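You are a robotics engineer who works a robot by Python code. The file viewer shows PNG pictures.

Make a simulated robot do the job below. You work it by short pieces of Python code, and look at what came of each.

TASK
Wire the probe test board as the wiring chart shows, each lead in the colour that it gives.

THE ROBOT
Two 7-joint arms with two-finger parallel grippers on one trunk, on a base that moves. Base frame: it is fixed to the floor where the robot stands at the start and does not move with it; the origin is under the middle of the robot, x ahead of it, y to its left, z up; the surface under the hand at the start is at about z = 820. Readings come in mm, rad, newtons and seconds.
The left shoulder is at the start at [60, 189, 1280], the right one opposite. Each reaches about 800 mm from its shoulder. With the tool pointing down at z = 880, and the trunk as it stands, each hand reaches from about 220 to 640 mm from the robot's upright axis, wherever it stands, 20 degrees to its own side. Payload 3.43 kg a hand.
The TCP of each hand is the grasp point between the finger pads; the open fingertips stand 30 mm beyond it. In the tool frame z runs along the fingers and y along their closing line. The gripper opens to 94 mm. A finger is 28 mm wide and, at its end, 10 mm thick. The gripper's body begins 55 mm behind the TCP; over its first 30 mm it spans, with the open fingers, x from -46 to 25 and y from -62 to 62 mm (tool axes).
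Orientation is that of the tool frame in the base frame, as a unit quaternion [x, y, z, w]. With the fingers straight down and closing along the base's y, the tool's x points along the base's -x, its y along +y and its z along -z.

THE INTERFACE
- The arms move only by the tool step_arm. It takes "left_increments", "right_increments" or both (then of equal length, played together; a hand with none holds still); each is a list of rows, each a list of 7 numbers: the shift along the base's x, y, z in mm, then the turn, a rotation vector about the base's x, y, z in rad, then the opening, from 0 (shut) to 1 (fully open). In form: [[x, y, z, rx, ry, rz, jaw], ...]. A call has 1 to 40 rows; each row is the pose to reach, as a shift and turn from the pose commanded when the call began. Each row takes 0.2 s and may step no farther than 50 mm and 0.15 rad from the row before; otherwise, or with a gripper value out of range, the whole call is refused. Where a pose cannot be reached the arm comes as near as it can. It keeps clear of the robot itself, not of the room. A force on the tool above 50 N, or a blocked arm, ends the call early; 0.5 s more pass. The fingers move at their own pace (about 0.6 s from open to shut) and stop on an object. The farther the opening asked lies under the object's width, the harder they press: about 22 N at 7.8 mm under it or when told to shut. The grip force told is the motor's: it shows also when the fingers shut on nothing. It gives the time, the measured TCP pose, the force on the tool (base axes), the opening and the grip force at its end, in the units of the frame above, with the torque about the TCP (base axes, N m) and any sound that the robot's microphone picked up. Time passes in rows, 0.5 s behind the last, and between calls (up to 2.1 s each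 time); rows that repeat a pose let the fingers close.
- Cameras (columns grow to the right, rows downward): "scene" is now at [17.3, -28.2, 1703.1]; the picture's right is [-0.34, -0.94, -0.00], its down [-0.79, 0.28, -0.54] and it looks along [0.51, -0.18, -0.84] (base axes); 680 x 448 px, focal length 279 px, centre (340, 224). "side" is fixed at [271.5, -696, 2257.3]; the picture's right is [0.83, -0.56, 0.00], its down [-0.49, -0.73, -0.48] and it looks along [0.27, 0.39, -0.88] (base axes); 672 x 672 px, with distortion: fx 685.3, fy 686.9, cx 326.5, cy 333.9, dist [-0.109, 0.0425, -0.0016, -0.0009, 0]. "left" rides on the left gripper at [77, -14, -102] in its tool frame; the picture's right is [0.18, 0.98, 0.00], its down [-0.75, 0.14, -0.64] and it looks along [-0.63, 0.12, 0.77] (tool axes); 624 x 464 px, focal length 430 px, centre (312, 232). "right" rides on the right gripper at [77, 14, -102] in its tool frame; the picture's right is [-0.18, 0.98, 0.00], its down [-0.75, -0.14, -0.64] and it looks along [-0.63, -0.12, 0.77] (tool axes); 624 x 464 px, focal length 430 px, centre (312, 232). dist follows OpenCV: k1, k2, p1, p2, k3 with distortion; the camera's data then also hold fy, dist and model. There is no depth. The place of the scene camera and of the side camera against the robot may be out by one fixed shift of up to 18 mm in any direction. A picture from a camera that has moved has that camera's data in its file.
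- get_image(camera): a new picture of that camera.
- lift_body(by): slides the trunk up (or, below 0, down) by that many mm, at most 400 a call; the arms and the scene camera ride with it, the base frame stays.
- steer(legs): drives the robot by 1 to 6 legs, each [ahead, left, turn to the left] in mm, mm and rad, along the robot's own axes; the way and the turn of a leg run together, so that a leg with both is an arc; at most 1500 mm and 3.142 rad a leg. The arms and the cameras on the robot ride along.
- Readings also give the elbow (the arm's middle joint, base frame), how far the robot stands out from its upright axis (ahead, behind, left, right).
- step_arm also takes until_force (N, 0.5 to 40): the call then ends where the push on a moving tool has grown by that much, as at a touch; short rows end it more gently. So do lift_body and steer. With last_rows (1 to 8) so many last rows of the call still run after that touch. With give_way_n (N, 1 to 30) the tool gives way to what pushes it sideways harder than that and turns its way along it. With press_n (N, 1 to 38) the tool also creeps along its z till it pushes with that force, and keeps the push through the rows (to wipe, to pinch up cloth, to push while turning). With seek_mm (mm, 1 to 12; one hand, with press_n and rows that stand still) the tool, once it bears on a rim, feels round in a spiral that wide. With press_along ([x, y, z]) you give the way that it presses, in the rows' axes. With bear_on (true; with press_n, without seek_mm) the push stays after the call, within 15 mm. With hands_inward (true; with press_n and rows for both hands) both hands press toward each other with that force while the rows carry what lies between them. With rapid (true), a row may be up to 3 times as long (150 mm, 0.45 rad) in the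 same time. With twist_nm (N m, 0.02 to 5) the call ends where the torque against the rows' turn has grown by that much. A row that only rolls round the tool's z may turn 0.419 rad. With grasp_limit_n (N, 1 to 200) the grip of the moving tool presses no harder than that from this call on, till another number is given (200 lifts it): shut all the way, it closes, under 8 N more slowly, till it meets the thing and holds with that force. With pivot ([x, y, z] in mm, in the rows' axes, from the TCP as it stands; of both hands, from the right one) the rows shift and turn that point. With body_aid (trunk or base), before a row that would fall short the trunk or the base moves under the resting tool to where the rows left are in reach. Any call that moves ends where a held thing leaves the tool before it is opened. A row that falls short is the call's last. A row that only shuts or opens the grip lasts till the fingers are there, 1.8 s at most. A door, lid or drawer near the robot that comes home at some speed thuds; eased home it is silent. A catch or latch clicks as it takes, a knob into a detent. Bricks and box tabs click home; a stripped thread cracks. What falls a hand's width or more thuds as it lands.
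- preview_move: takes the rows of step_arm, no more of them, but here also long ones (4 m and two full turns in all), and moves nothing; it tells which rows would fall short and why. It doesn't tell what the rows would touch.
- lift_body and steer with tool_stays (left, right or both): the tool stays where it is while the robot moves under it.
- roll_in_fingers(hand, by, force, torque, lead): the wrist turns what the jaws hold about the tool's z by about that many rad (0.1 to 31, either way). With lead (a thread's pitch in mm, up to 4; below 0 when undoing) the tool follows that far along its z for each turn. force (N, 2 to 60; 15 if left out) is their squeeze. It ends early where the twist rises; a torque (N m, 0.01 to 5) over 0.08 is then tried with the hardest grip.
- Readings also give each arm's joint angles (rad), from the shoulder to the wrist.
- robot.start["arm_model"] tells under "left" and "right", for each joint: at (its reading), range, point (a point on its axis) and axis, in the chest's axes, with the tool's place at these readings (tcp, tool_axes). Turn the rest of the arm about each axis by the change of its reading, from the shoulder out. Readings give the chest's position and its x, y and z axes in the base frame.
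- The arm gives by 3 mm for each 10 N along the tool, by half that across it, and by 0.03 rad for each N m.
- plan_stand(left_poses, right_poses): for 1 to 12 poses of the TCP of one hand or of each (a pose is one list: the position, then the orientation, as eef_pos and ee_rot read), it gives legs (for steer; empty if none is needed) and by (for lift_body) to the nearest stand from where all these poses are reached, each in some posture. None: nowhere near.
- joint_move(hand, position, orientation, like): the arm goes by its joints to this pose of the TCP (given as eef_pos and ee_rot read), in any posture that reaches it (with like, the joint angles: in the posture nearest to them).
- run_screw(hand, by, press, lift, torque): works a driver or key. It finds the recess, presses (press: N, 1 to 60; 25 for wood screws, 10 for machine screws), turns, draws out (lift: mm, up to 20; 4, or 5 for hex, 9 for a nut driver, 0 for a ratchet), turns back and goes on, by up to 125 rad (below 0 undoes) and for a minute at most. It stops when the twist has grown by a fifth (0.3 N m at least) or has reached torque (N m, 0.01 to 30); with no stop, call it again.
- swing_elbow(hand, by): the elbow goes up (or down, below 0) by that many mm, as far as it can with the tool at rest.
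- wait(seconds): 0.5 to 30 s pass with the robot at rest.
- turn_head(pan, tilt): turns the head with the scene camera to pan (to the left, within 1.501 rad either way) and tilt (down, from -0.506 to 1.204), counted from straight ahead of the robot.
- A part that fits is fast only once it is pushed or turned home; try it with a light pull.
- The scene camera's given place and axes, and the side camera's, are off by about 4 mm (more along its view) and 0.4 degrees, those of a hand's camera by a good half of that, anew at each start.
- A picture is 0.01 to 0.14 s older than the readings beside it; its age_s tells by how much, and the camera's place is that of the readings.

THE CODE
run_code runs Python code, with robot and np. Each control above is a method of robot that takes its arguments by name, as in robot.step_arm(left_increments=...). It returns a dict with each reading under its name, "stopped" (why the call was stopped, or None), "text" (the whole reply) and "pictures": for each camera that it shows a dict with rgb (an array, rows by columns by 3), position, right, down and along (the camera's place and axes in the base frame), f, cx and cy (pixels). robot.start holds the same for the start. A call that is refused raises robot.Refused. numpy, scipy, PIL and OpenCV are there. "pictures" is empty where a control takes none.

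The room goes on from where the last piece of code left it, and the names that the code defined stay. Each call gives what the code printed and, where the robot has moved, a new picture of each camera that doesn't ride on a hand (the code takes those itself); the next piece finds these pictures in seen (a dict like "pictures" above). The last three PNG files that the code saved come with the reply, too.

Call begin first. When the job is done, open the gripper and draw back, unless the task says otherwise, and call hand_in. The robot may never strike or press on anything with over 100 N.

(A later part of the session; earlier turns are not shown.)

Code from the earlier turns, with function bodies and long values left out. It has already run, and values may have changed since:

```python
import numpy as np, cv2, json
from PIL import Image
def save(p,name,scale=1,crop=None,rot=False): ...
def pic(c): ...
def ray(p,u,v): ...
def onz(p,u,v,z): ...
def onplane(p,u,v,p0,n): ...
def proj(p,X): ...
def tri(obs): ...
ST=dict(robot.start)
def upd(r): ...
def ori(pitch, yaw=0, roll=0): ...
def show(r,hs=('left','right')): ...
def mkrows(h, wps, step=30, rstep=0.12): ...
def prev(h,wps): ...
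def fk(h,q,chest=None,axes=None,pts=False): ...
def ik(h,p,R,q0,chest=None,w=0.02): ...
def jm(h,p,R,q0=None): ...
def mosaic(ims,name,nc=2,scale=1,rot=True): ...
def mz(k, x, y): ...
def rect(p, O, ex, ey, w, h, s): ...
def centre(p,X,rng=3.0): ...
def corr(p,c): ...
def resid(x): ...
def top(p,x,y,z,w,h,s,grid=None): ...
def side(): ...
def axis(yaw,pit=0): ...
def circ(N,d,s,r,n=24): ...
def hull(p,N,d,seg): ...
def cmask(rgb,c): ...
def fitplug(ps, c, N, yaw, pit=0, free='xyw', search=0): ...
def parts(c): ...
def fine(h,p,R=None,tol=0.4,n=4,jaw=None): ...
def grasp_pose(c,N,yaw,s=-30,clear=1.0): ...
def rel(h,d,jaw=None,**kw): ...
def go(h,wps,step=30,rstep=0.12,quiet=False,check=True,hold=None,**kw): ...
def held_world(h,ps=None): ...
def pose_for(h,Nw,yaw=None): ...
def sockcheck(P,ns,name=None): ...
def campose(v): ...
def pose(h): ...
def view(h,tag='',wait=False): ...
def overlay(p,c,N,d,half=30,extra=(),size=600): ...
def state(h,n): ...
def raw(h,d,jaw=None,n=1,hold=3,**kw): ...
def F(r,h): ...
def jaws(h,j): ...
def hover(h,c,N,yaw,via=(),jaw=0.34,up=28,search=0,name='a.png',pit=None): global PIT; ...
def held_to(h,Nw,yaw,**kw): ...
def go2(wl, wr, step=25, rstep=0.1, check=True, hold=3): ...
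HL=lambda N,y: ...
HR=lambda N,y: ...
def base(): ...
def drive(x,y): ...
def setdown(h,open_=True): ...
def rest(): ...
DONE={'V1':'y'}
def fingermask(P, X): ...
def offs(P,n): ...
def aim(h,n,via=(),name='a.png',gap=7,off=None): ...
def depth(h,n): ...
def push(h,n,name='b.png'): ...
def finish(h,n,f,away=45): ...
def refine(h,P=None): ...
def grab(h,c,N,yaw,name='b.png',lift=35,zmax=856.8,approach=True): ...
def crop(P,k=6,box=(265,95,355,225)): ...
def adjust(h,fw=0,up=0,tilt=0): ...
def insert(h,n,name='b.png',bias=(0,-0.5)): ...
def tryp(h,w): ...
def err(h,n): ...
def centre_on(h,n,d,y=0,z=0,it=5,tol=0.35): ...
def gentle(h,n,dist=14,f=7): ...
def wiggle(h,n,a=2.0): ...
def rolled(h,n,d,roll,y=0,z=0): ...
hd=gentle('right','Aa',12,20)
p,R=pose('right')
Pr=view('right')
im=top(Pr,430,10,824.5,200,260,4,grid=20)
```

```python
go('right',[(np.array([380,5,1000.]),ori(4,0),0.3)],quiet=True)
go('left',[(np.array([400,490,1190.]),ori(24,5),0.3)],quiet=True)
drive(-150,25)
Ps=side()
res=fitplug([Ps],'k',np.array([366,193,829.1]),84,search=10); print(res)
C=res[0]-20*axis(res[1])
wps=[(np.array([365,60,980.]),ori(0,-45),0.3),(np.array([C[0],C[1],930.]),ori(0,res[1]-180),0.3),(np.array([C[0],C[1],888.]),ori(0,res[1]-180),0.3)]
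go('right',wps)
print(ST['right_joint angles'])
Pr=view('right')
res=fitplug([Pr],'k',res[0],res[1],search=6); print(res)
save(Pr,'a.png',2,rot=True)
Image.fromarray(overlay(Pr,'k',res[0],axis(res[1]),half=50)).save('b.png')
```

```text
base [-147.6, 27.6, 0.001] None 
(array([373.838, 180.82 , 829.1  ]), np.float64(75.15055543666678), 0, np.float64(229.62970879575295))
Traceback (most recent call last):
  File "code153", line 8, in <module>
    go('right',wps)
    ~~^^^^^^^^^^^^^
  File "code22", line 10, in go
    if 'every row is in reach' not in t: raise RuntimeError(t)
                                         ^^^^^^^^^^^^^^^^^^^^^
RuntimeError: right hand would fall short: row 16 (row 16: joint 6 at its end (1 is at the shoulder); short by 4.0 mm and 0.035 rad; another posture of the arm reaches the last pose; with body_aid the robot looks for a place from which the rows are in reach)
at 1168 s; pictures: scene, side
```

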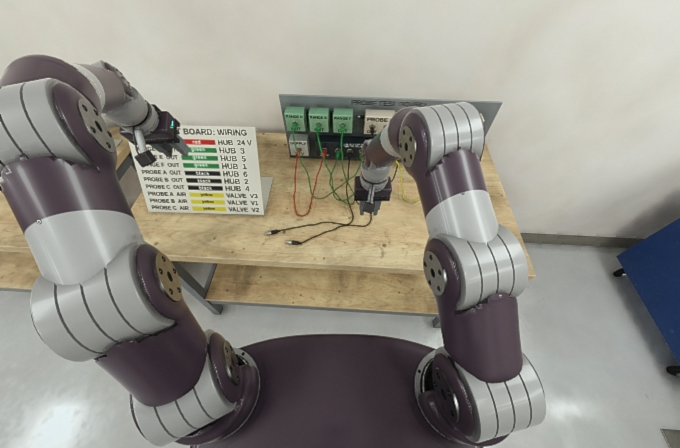

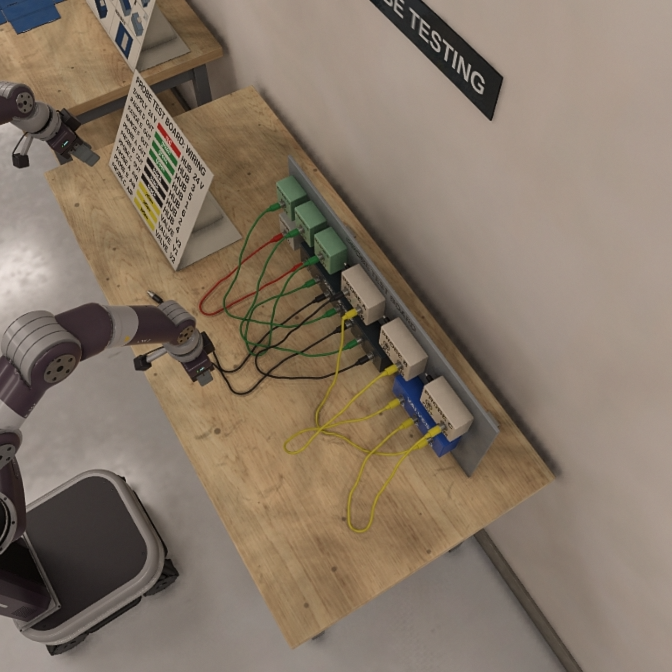

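```python
upd(robot.lift_body(by=60))
drive(-105,25)
print(pose('left')[0],pose('right')[0])
res=(np.array([366,193,829.1]),84.)
C=res[0]-20*axis(res[1])
wps=[(np.array([375,60,990.]),ori(0,-45),0.3),(np.array([C[0],C[1],930.]),ori(0,res[1]-180),0.3),(np.array([C[0],C[1],888.]),ori(0,res[1]-180),0.3)]
def V(x,y,z,pyaw,j=0): return (np.array([x,y,z],float),ori(0,pyaw-180),j)
sw=[V(C[0],C[1],853,84),V(310,110,880,120),V(275,0,880,160),V(275,-130,880,200),V(305,-250,880,240),V(360,-335,875,280),V(410,-370,860,315)]
t=prev('right',wps+sw)
```

```text
base [-108.7, 27.2, -0.003] None 
[ 450.656  422.503 1250.057] [ 425.908  -63.842 1059.723]
every row is in reach
at 1171 s; pictures: scene, side
```

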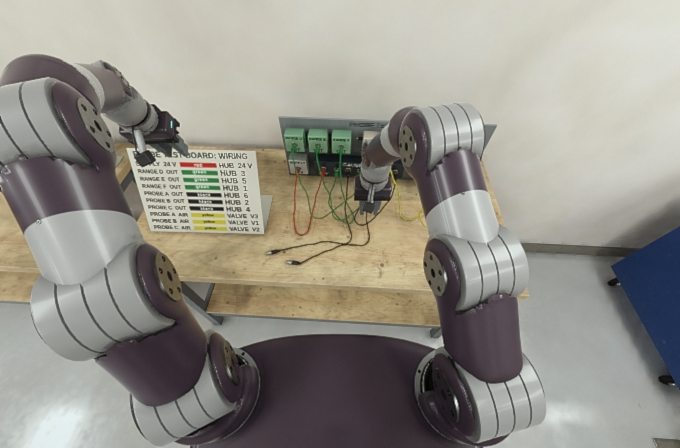

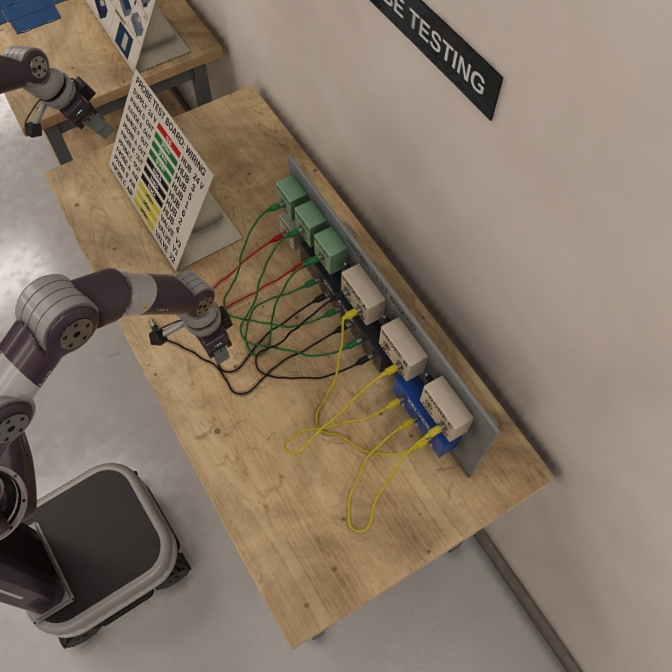

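```python
go('right',wps)
print(ST['right_joint angles'])
Pr=view('right')
res=fitplug([Pr],'k',res[0],res[1],search=6); print(res)
save(Pr,'a.png',2,rot=True)
im=top(Pr,366,170,829.1,100,100,7,grid=10); Image.fromarray(im).save('b.png')
```

```text
t 1174.6 stopped None
  right [361.8, 173.4, 888.2] pitch -0.1 roll -0.2 yaw -95.8 F [-0.2, 0.2, -0.2] T [0.0, 0.0, 0.0] w 28.3 g 0.0
[-0.693, 1.466, 0.012, 0.915, 0.005, 0.747, 2.36]
(array([363.103, 189.744, 829.1  ]), np.float64(87.10522062466544), 0, np.float64(83.44235857641962))
at 1175 s; pictures: scene, side, a.png, b.png
```

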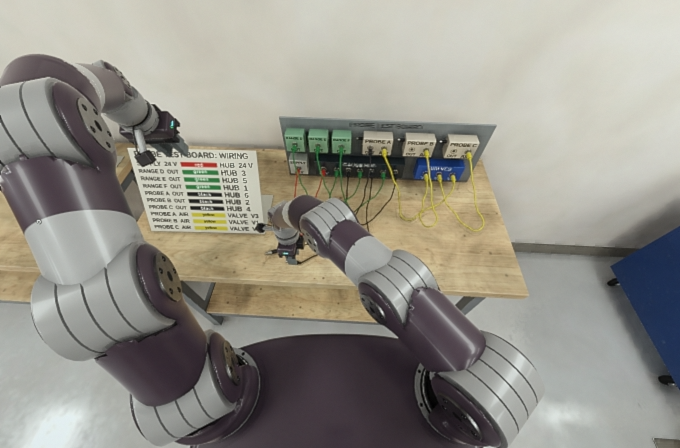

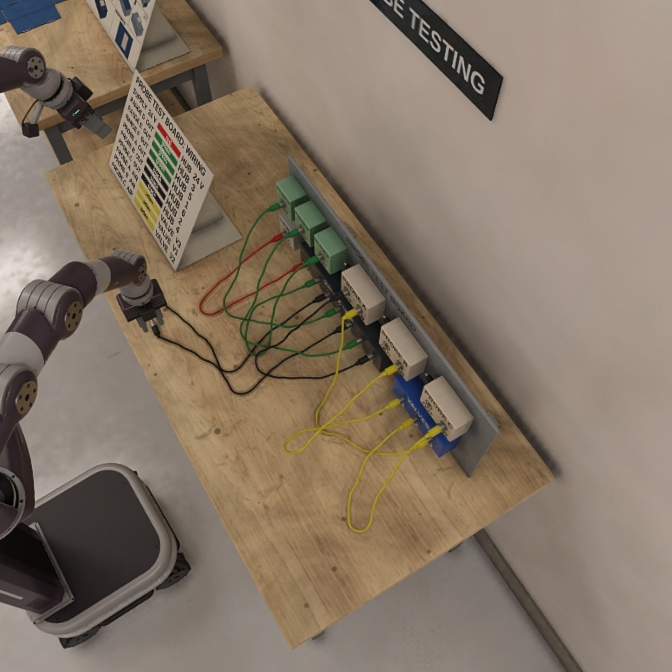

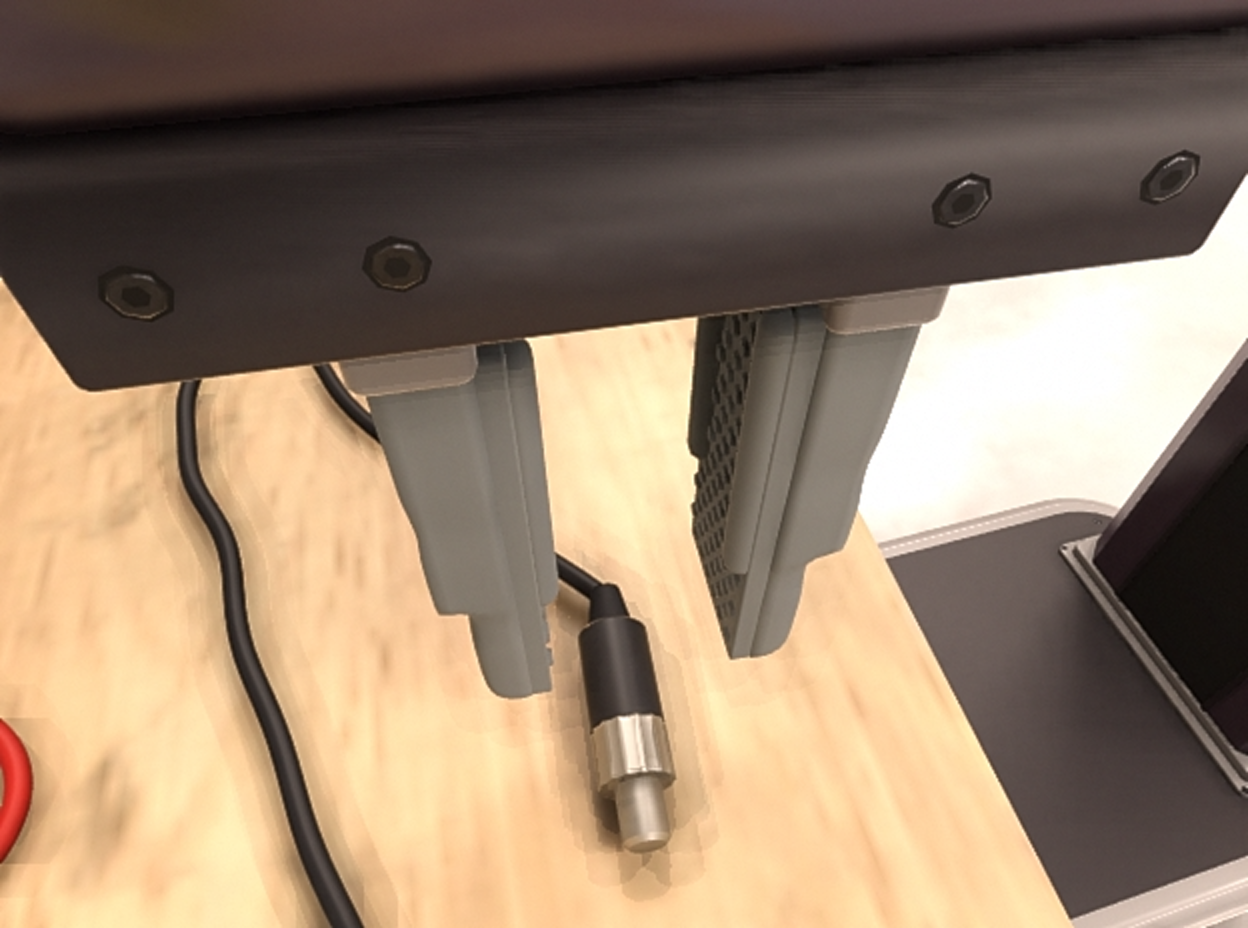

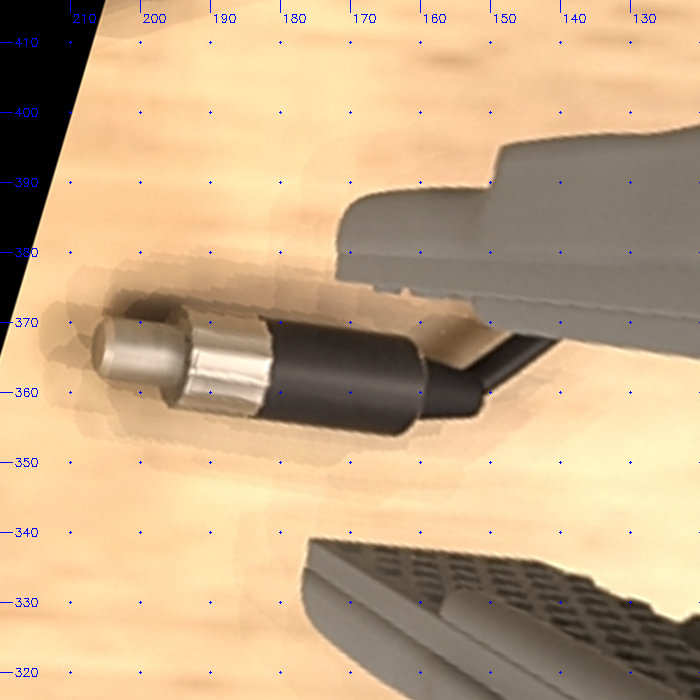

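```python
def vgrab(h,C,R,lift=22):
    go(h,[(np.array([C[0],C[1],862.]),R)],step=12,quiet=True)
    r=raw(h,[0,0,-14],n=9,hold=0,until_force=2.5)
    upd(robot.wait(seconds=.5)); z=pose(h)[0][2]
    print('touch z %.1f'%z, bool(r['stopped']))
    assert z<856
    raw(h,[0,0,0.8],n=1,hold=0)
    jaws(h,0); print('width',ST[h+'_gripper_width'],ST[h+'_gripper_force'])
    assert 12<ST[h+'_gripper_width']<15
    raw(h,[0,0,lift],n=3,hold=2)
vgrab('right',(362.6,174),ori(0,-96.5))
go('right',sw[1:4],step=18,rstep=0.1)
Ps=side(); save(Ps,'b.png',3,crop=(130,250,450,560))
```

```text
touch z 850.7 True
width 14.2 22.0
t 1186.4 stopped None
  right [276.5, -130.5, 881.3] pitch -0.4 roll -0.2 yaw 19.6 F [-0.3, 0.2, -0.1] T [-0.01, -0.01, -0.01] w 14.2 g 21.5
at 1186 s; pictures: scene, side, b.png
```

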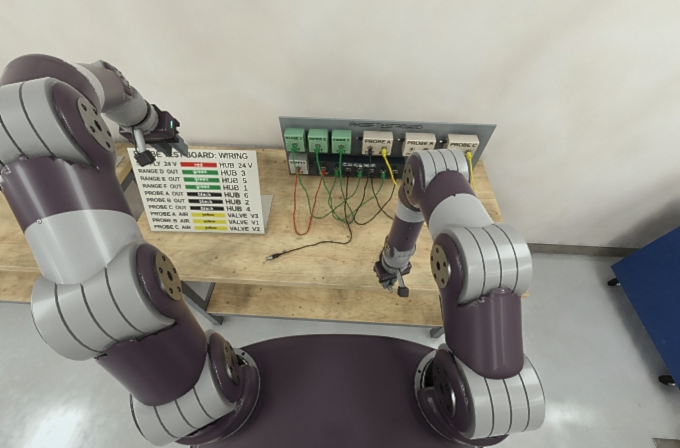

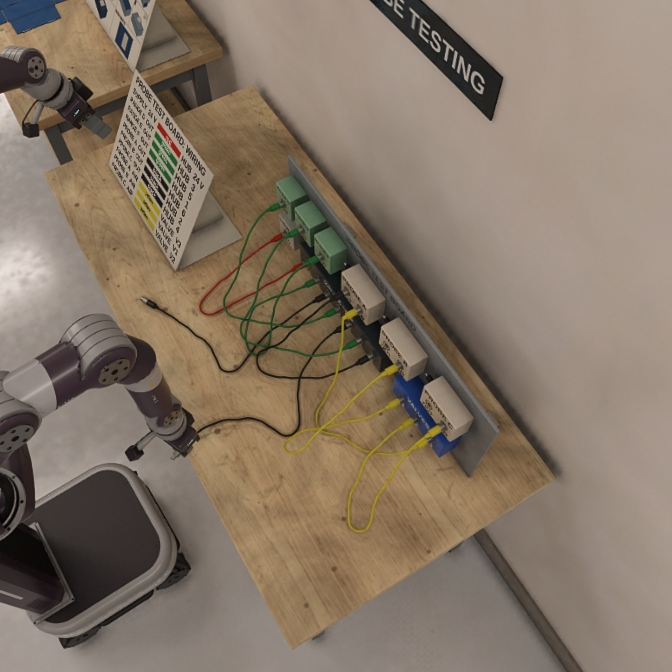

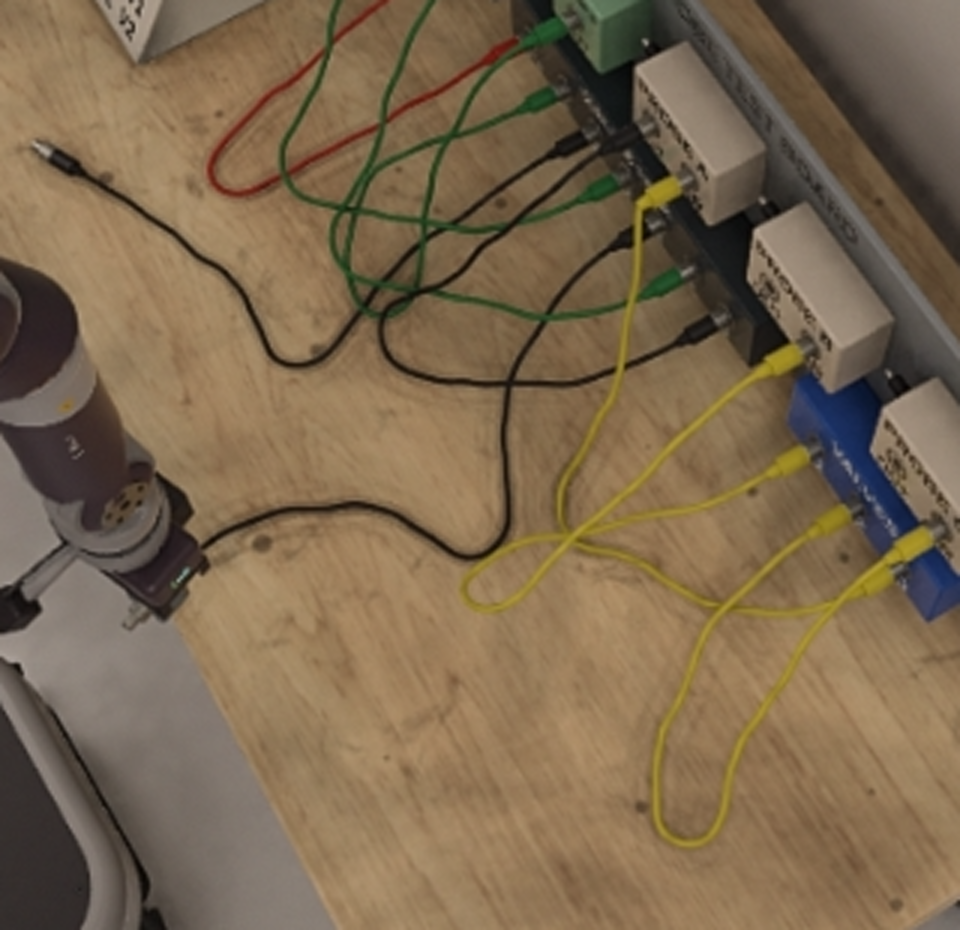

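```python
sw2=[V(285,-250,880,235),V(335,-345,878,270),V(400,-385,868,305),V(430,-380,862,320)]
go('right',sw2,step=16,rstep=0.1)
print(ST['right_joint angles'])
Ps=side(); save(Ps,'b.png',3,crop=(170,280,490,590))
Pc=pic('scene'); save(Pc,'a.png',4,crop=(270,110,540,310))
```

```text
t 1192.1 stopped None
  right [429.2, -382.3, 858.5] pitch -0.0 roll 0.0 yaw 140.2 F [-0.5, 1.3, 0.4] T [0.02, -0.01, -0.03] w 14.2 g 22.1
[0.428, 1.714, -0.229, 0.939, 0.0, 0.717, -2.878]
at 1192 s; pictures: scene, side, b.png, a.png
```

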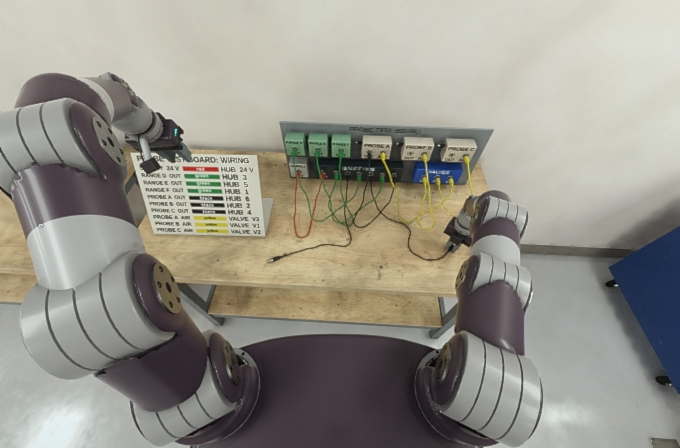

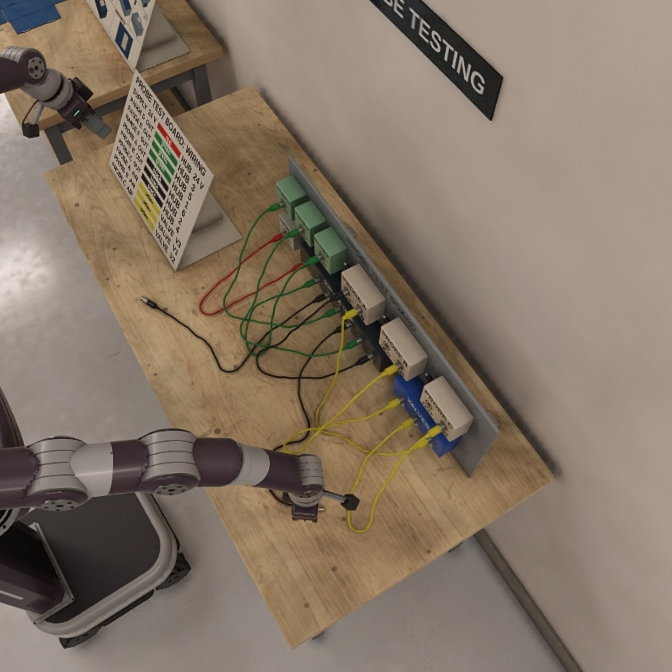

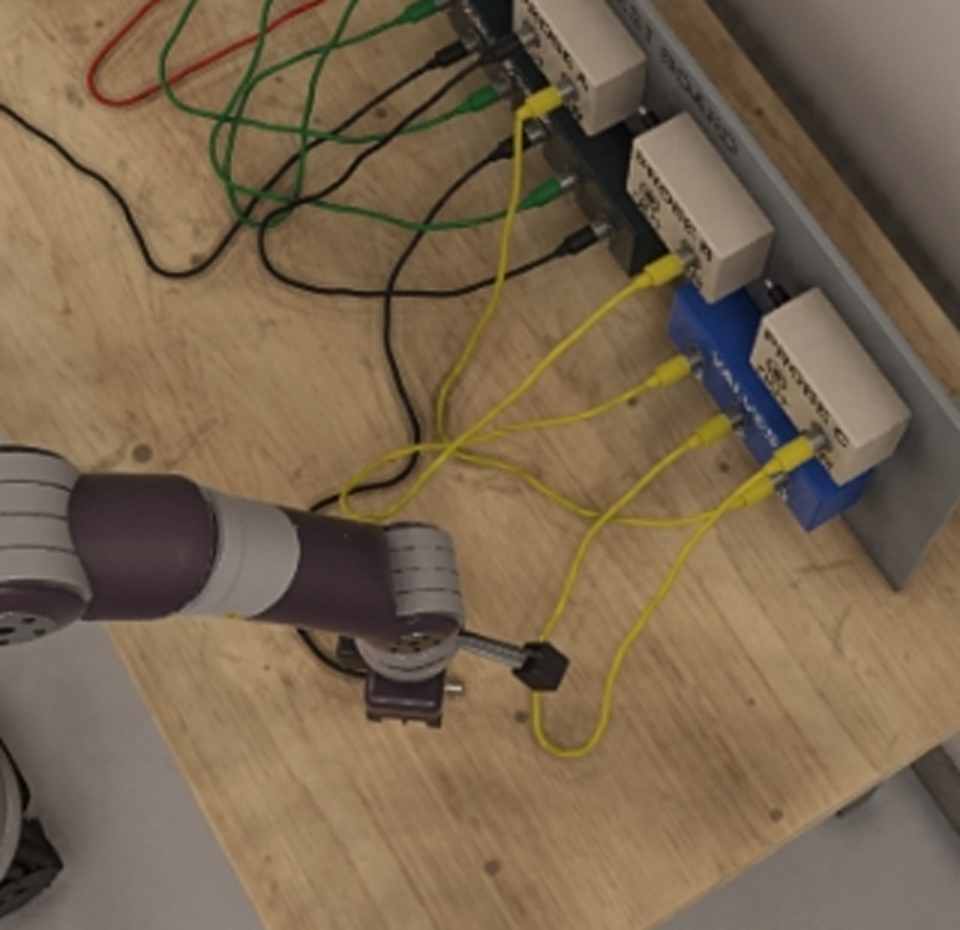

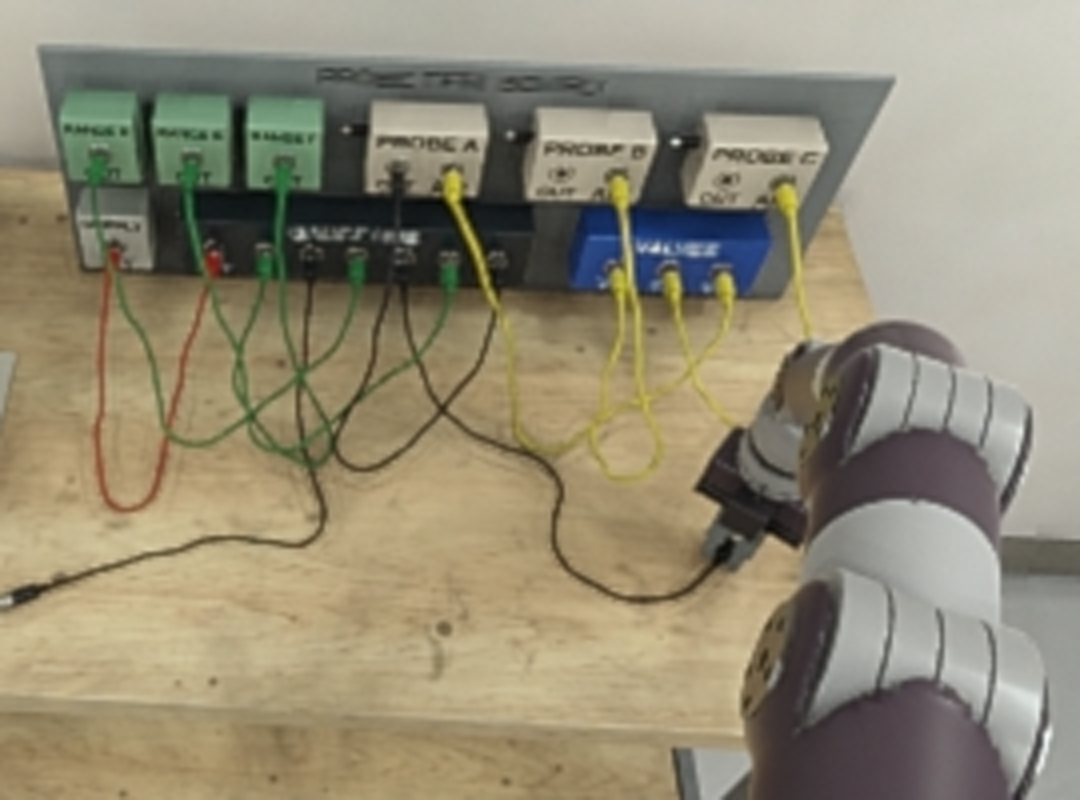

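```python
r=raw('right',[0,0,-14],n=9,hold=0,until_force=2.5)
upd(robot.wait(seconds=.5)); print(pose('right')[0], bool(r['stopped']))
raw('right',[0,0,0.6],n=1,hold=0)
jaws('right',0.3)
p,R=pose('right')
go('right',[(p+np.array([0,0,50]),R,0.3),(np.array([390,-370,990.]),ori(0,110),0.3),(np.array([380,-350,1010.]),ori(3,50),0.3),(np.array([380,-340,1020.]),ori(12,0),0.3)],quiet=True)
print(ST['right_joint angles'],pose('left')[0],ST['chest position'])
Ps=side(); save(Ps,'b.png',3,crop=(170,280,490,590))
```

```text
[ 430.932 -380.672  850.162] True
[0.431, 0.939, -0.028, 1.798, 0.37, 0.257, -0.784] [ 448.032  420.569 1250.7  ] [-103.3, 23.8, 1289.0]
at 1202 s; pictures: scene, side, b.png
```

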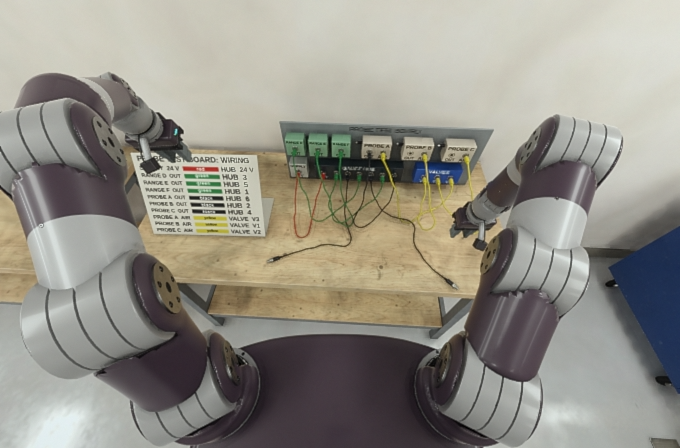

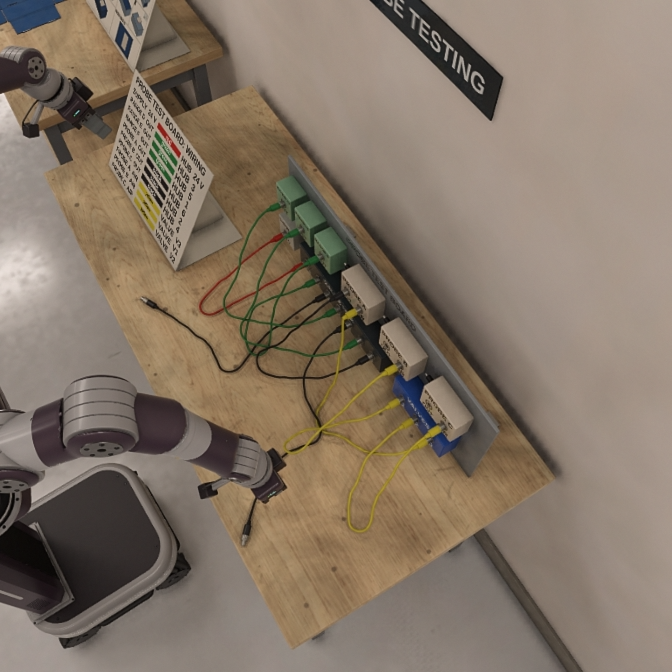

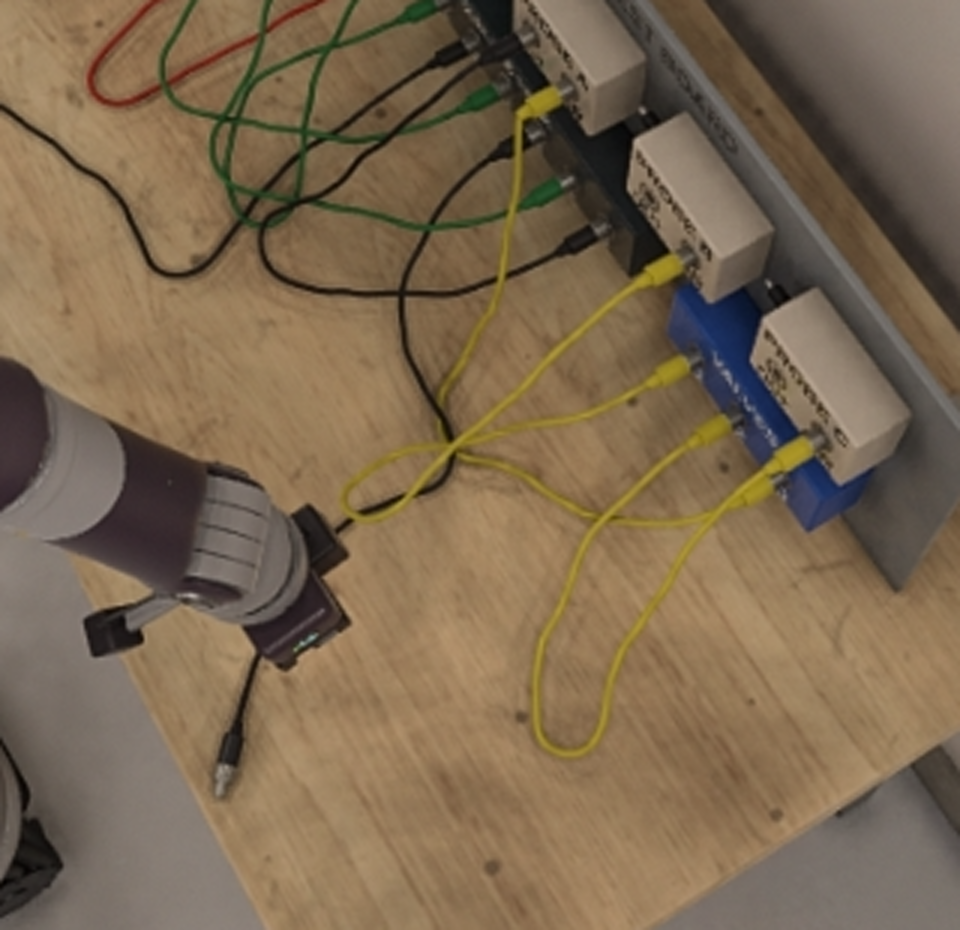

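```python
Pa=side()
upd(robot.wait(seconds=2))
Pb=side()
print(np.abs(Pa['rgb'][500:560,230:270].astype(int)-Pb['rgb'][500:560,230:270]).max())
im=top(Pb,380,-330,827,300,300,3,grid=20); Image.fromarray(im).save('a.png')
res=fitplug([Pb],'k',np.array([300,-375,829.1]),-135,search=14); print(res)
```

```text
31
(array([ 282.231, -357.472,  829.1  ]), np.float64(-141.2288947930128), 0, np.float64(222.35712991691761))
at 1205 s; pictures: scene, side, a.png
```

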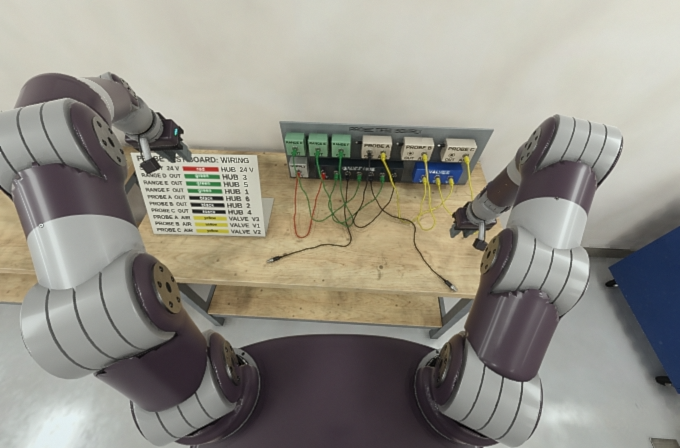

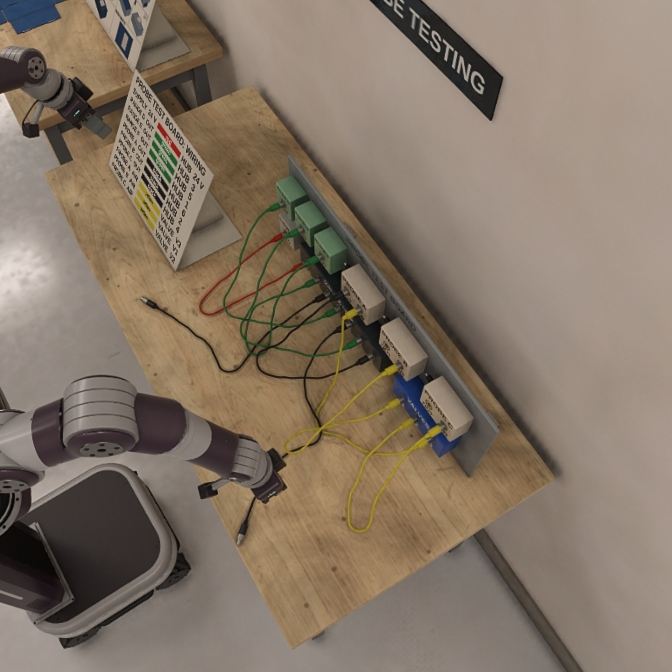

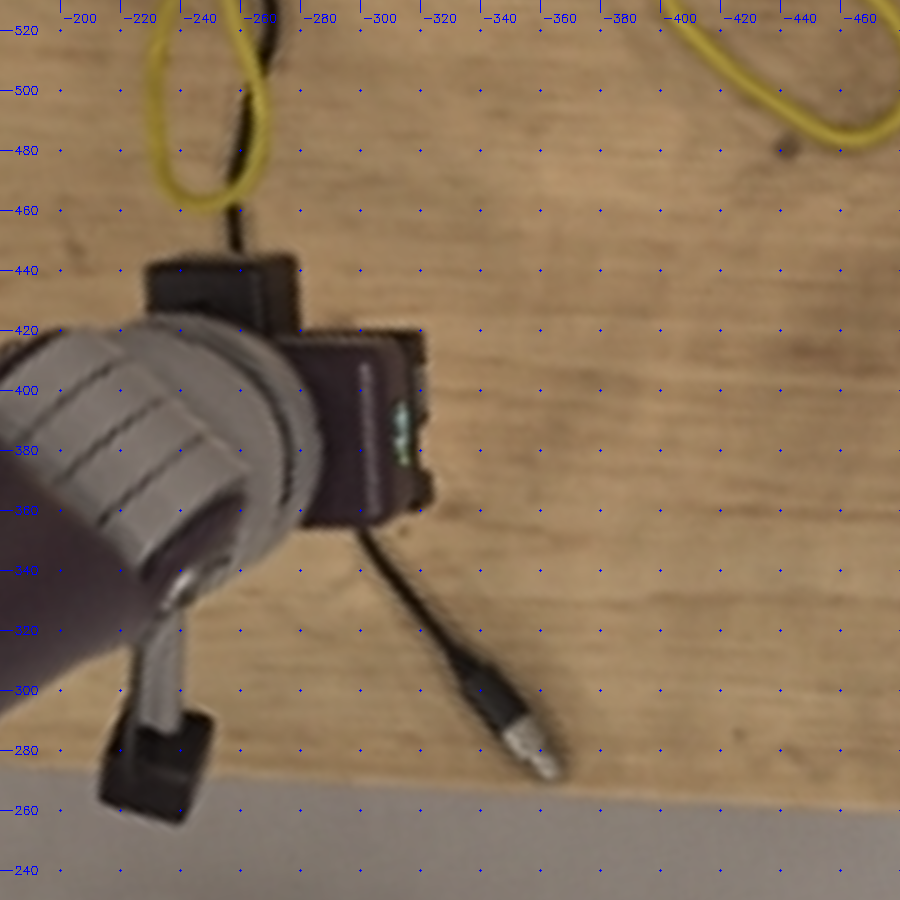

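```python
Pb=side()
res2=fitplug([Pb],'k',res[0],res[1],search=10); print(res2)
Nn,yn=res2[0],res2[1]
if np.linalg.norm(Nn-res[0])>30: Nn,yn=res[0],res[1]
C=Nn-20*axis(yn); lat=axis(yn-90); print(C,lat)
C=C+5*lat
Rv=ori(0,yn+180)
go('right',[(np.array([C[0],C[1],900.]),Rv,0.65),(np.array([C[0],C[1],858.]),Rv,0.65)],step=40,rstep=0.14,quiet=True,hold=0)
Pr=view('right'); save(Pr,'a.png',1.5,rot=True)
r=raw('right',[0,0,-9],n=4,hold=0,until_force=2.5)
print(pose('right')[0],bool(r['stopped']))
raw('right',[0,0,1.0],n=1,hold=0)
jaws('right',0); print('width',ST['right_gripper_width'],ST['right_gripper_force'])
Pr=view('right'); save(Pr,'b.png',1.5,rot=True)
```

```text
(array([ 282.215, -357.545,  829.1  ]), np.float64(-141.12686279030117), 0, np.float64(223.44923319001646))
[ 297.785 -344.993  829.1  ] [-0.628  0.779  0.   ]
[ 293.275 -341.255  850.304] True
width 13.9 22.2
at 1210 s; pictures: scene, side, a.png, b.png
```

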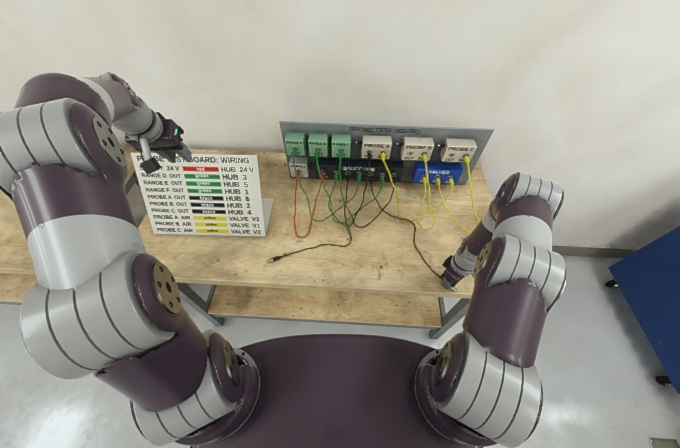

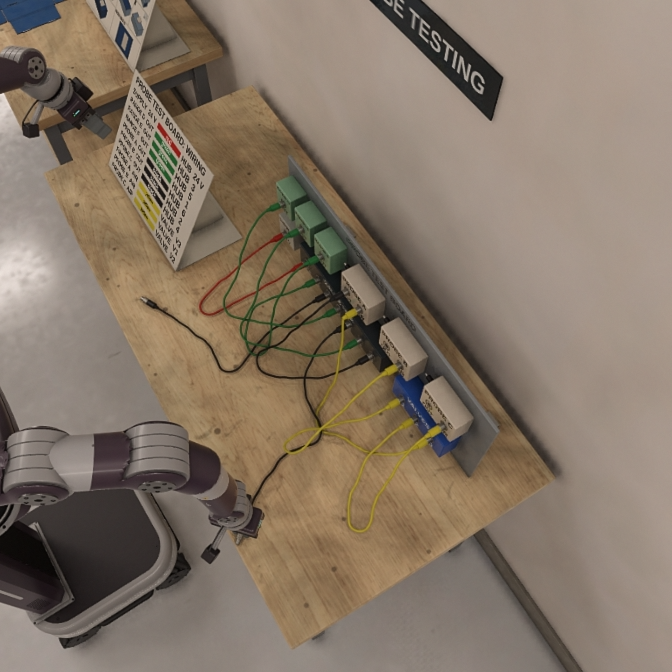

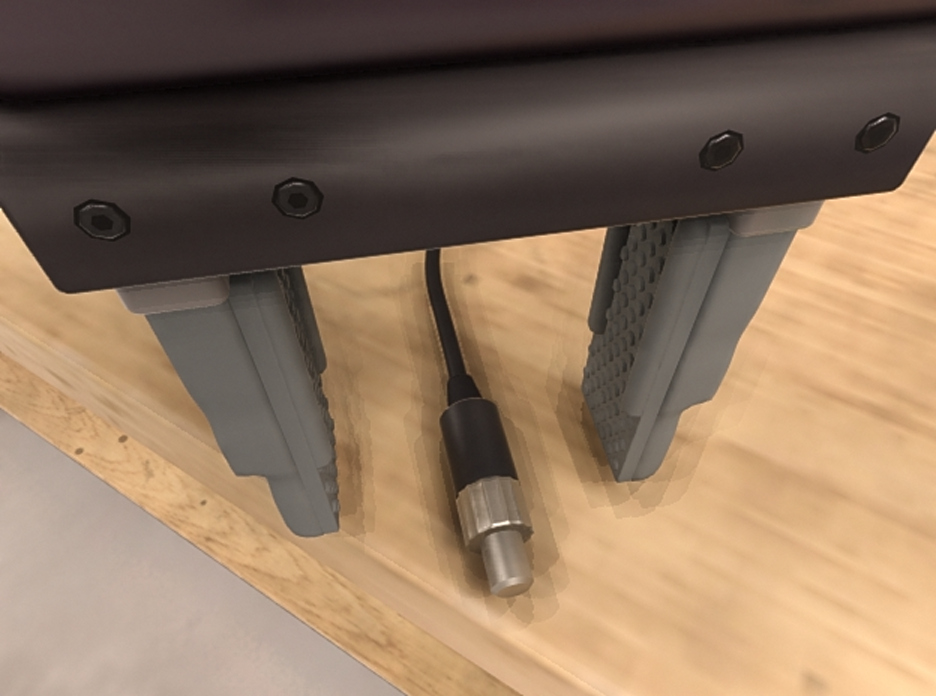

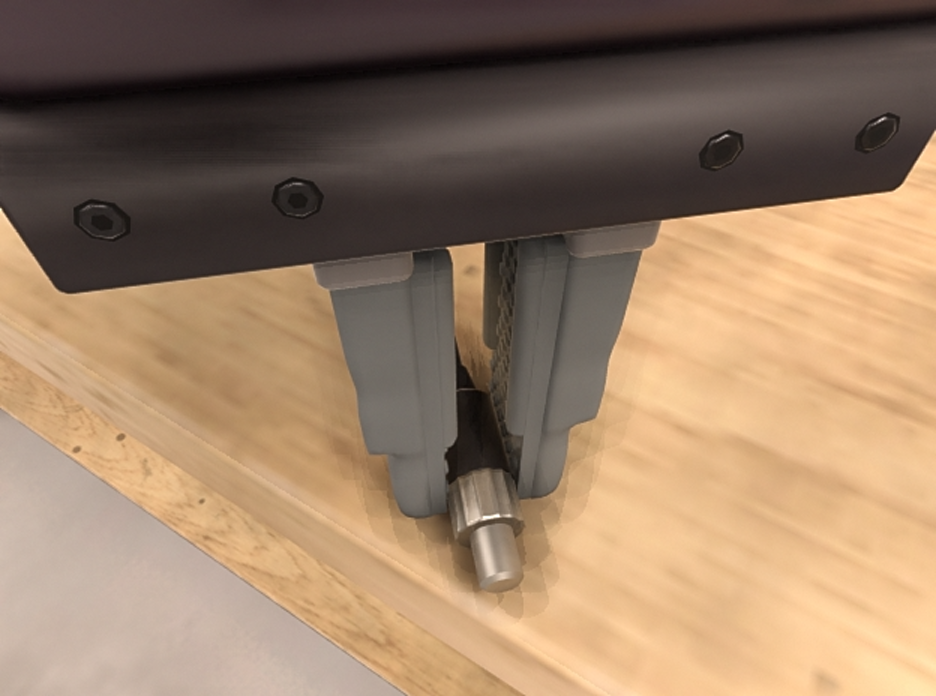

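```python
raw('right',[0,0,15],n=2,hold=0)
sw3=[V(335,-420,872,232),V(372,-490,868,243)]
go('right',sw3,step=14,rstep=0.1)
Ps=side(); save(Ps,'b.png',3,crop=(170,280,490,620))
Pc=pic('scene'); save(Pc,'a.png',4,crop=(270,110,540,310))
```

```text
t 1214.2 stopped None
  right [370.2, -489.9, 865.5] pitch 0.2 roll -0.3 yaw 62.9 F [0.6, 0.8, -0.2] T [-0.03, -0.05, 0.0] w 13.8 g 22.0
at 1214 s; pictures: scene, side, b.png, a.png
```

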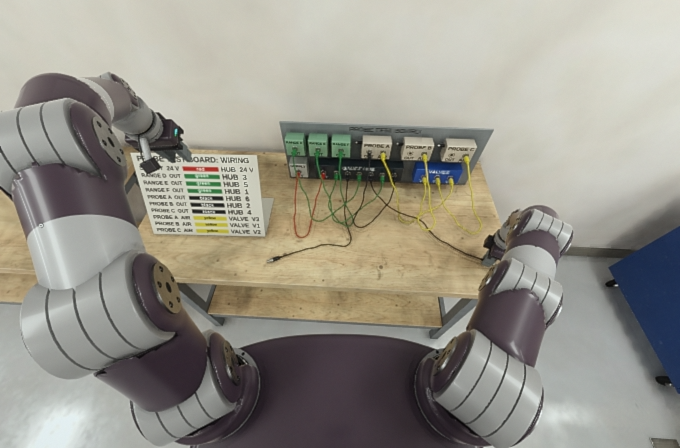

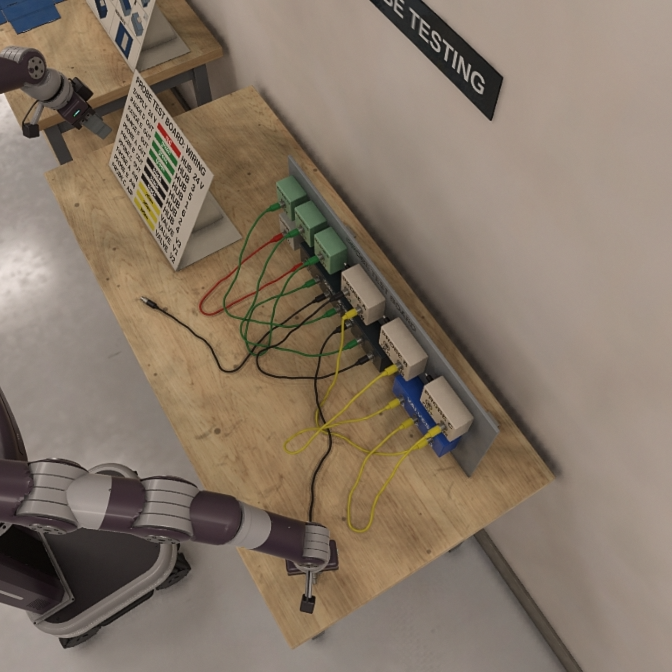

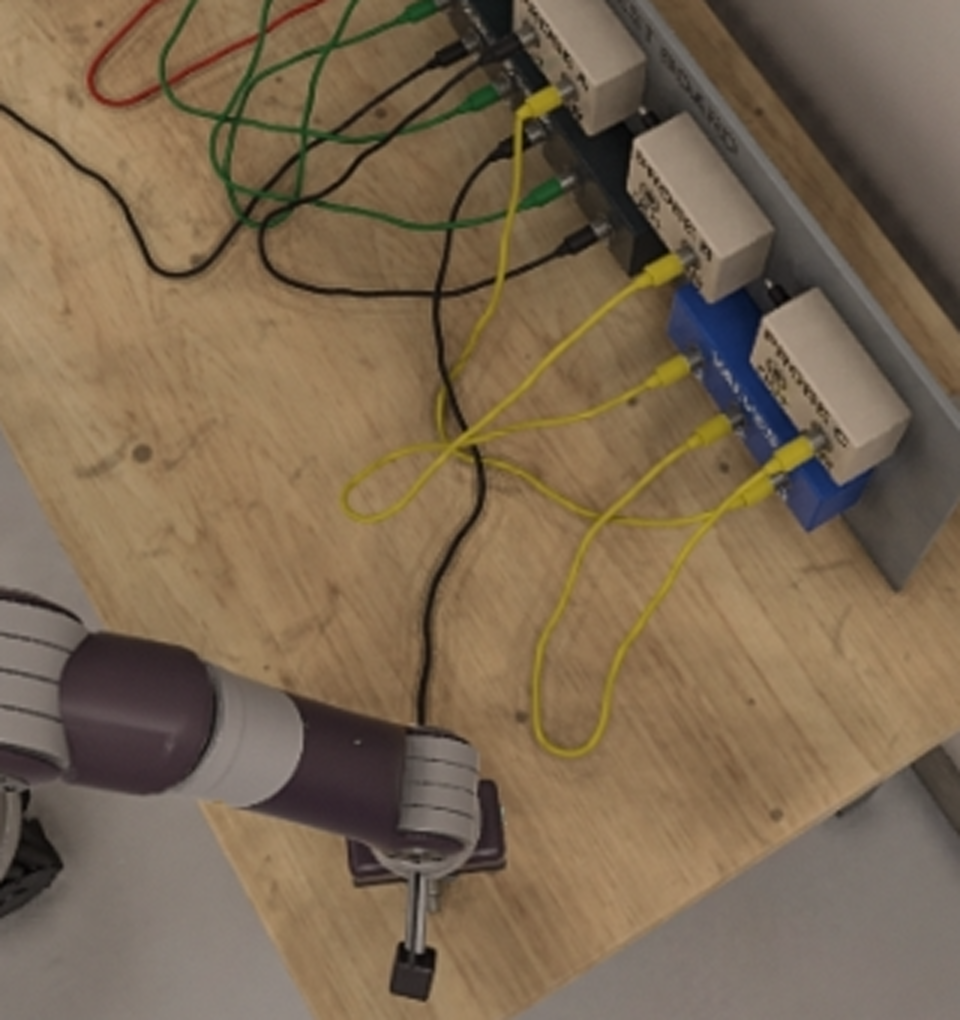

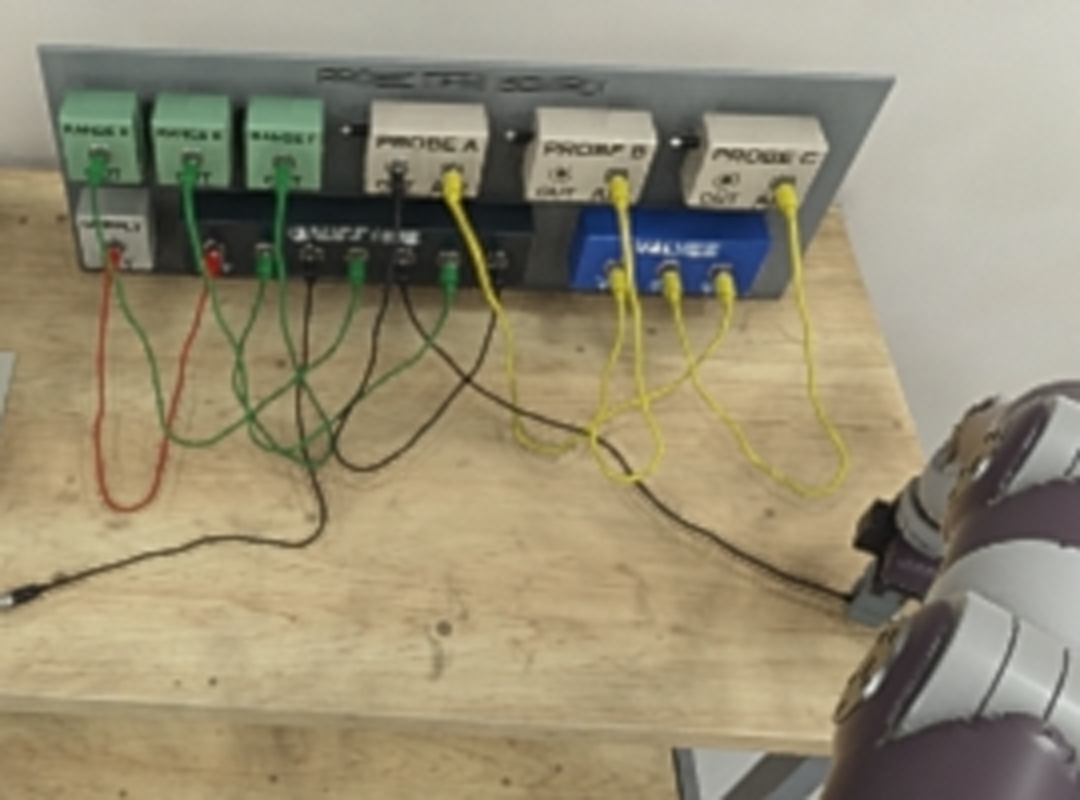

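```python
r=upd(robot.steer(legs=[[-10,-400,0]],tool_stays='right')); print(r['stopped'],base(),pose('right')[0],pose('left')[0])
r=raw('right',[0,0,-20],n=12,hold=0,until_force=2.5)
upd(robot.wait(seconds=.5)); print(pose('right')[0], bool(r['stopped']))
raw('right',[0,0,0.8],n=1,hold=0)
jaws('right',0.6)
P1=view('right')
upd(robot.wait(seconds=4))
P2=view('right')
Image.fromarray(np.hstack([P1['rgb'][::-1,::-1],P2['rgb'][::-1,::-1]])).save('a.png')
```

```text
None [-118.8 -380.2    0. ] [ 372.091 -494.915  868.493] [ 437.684   15.358 1249.709]
[ 370.78  -495.087  852.192] True
at 1232 s; pictures: scene, side, a.png
```

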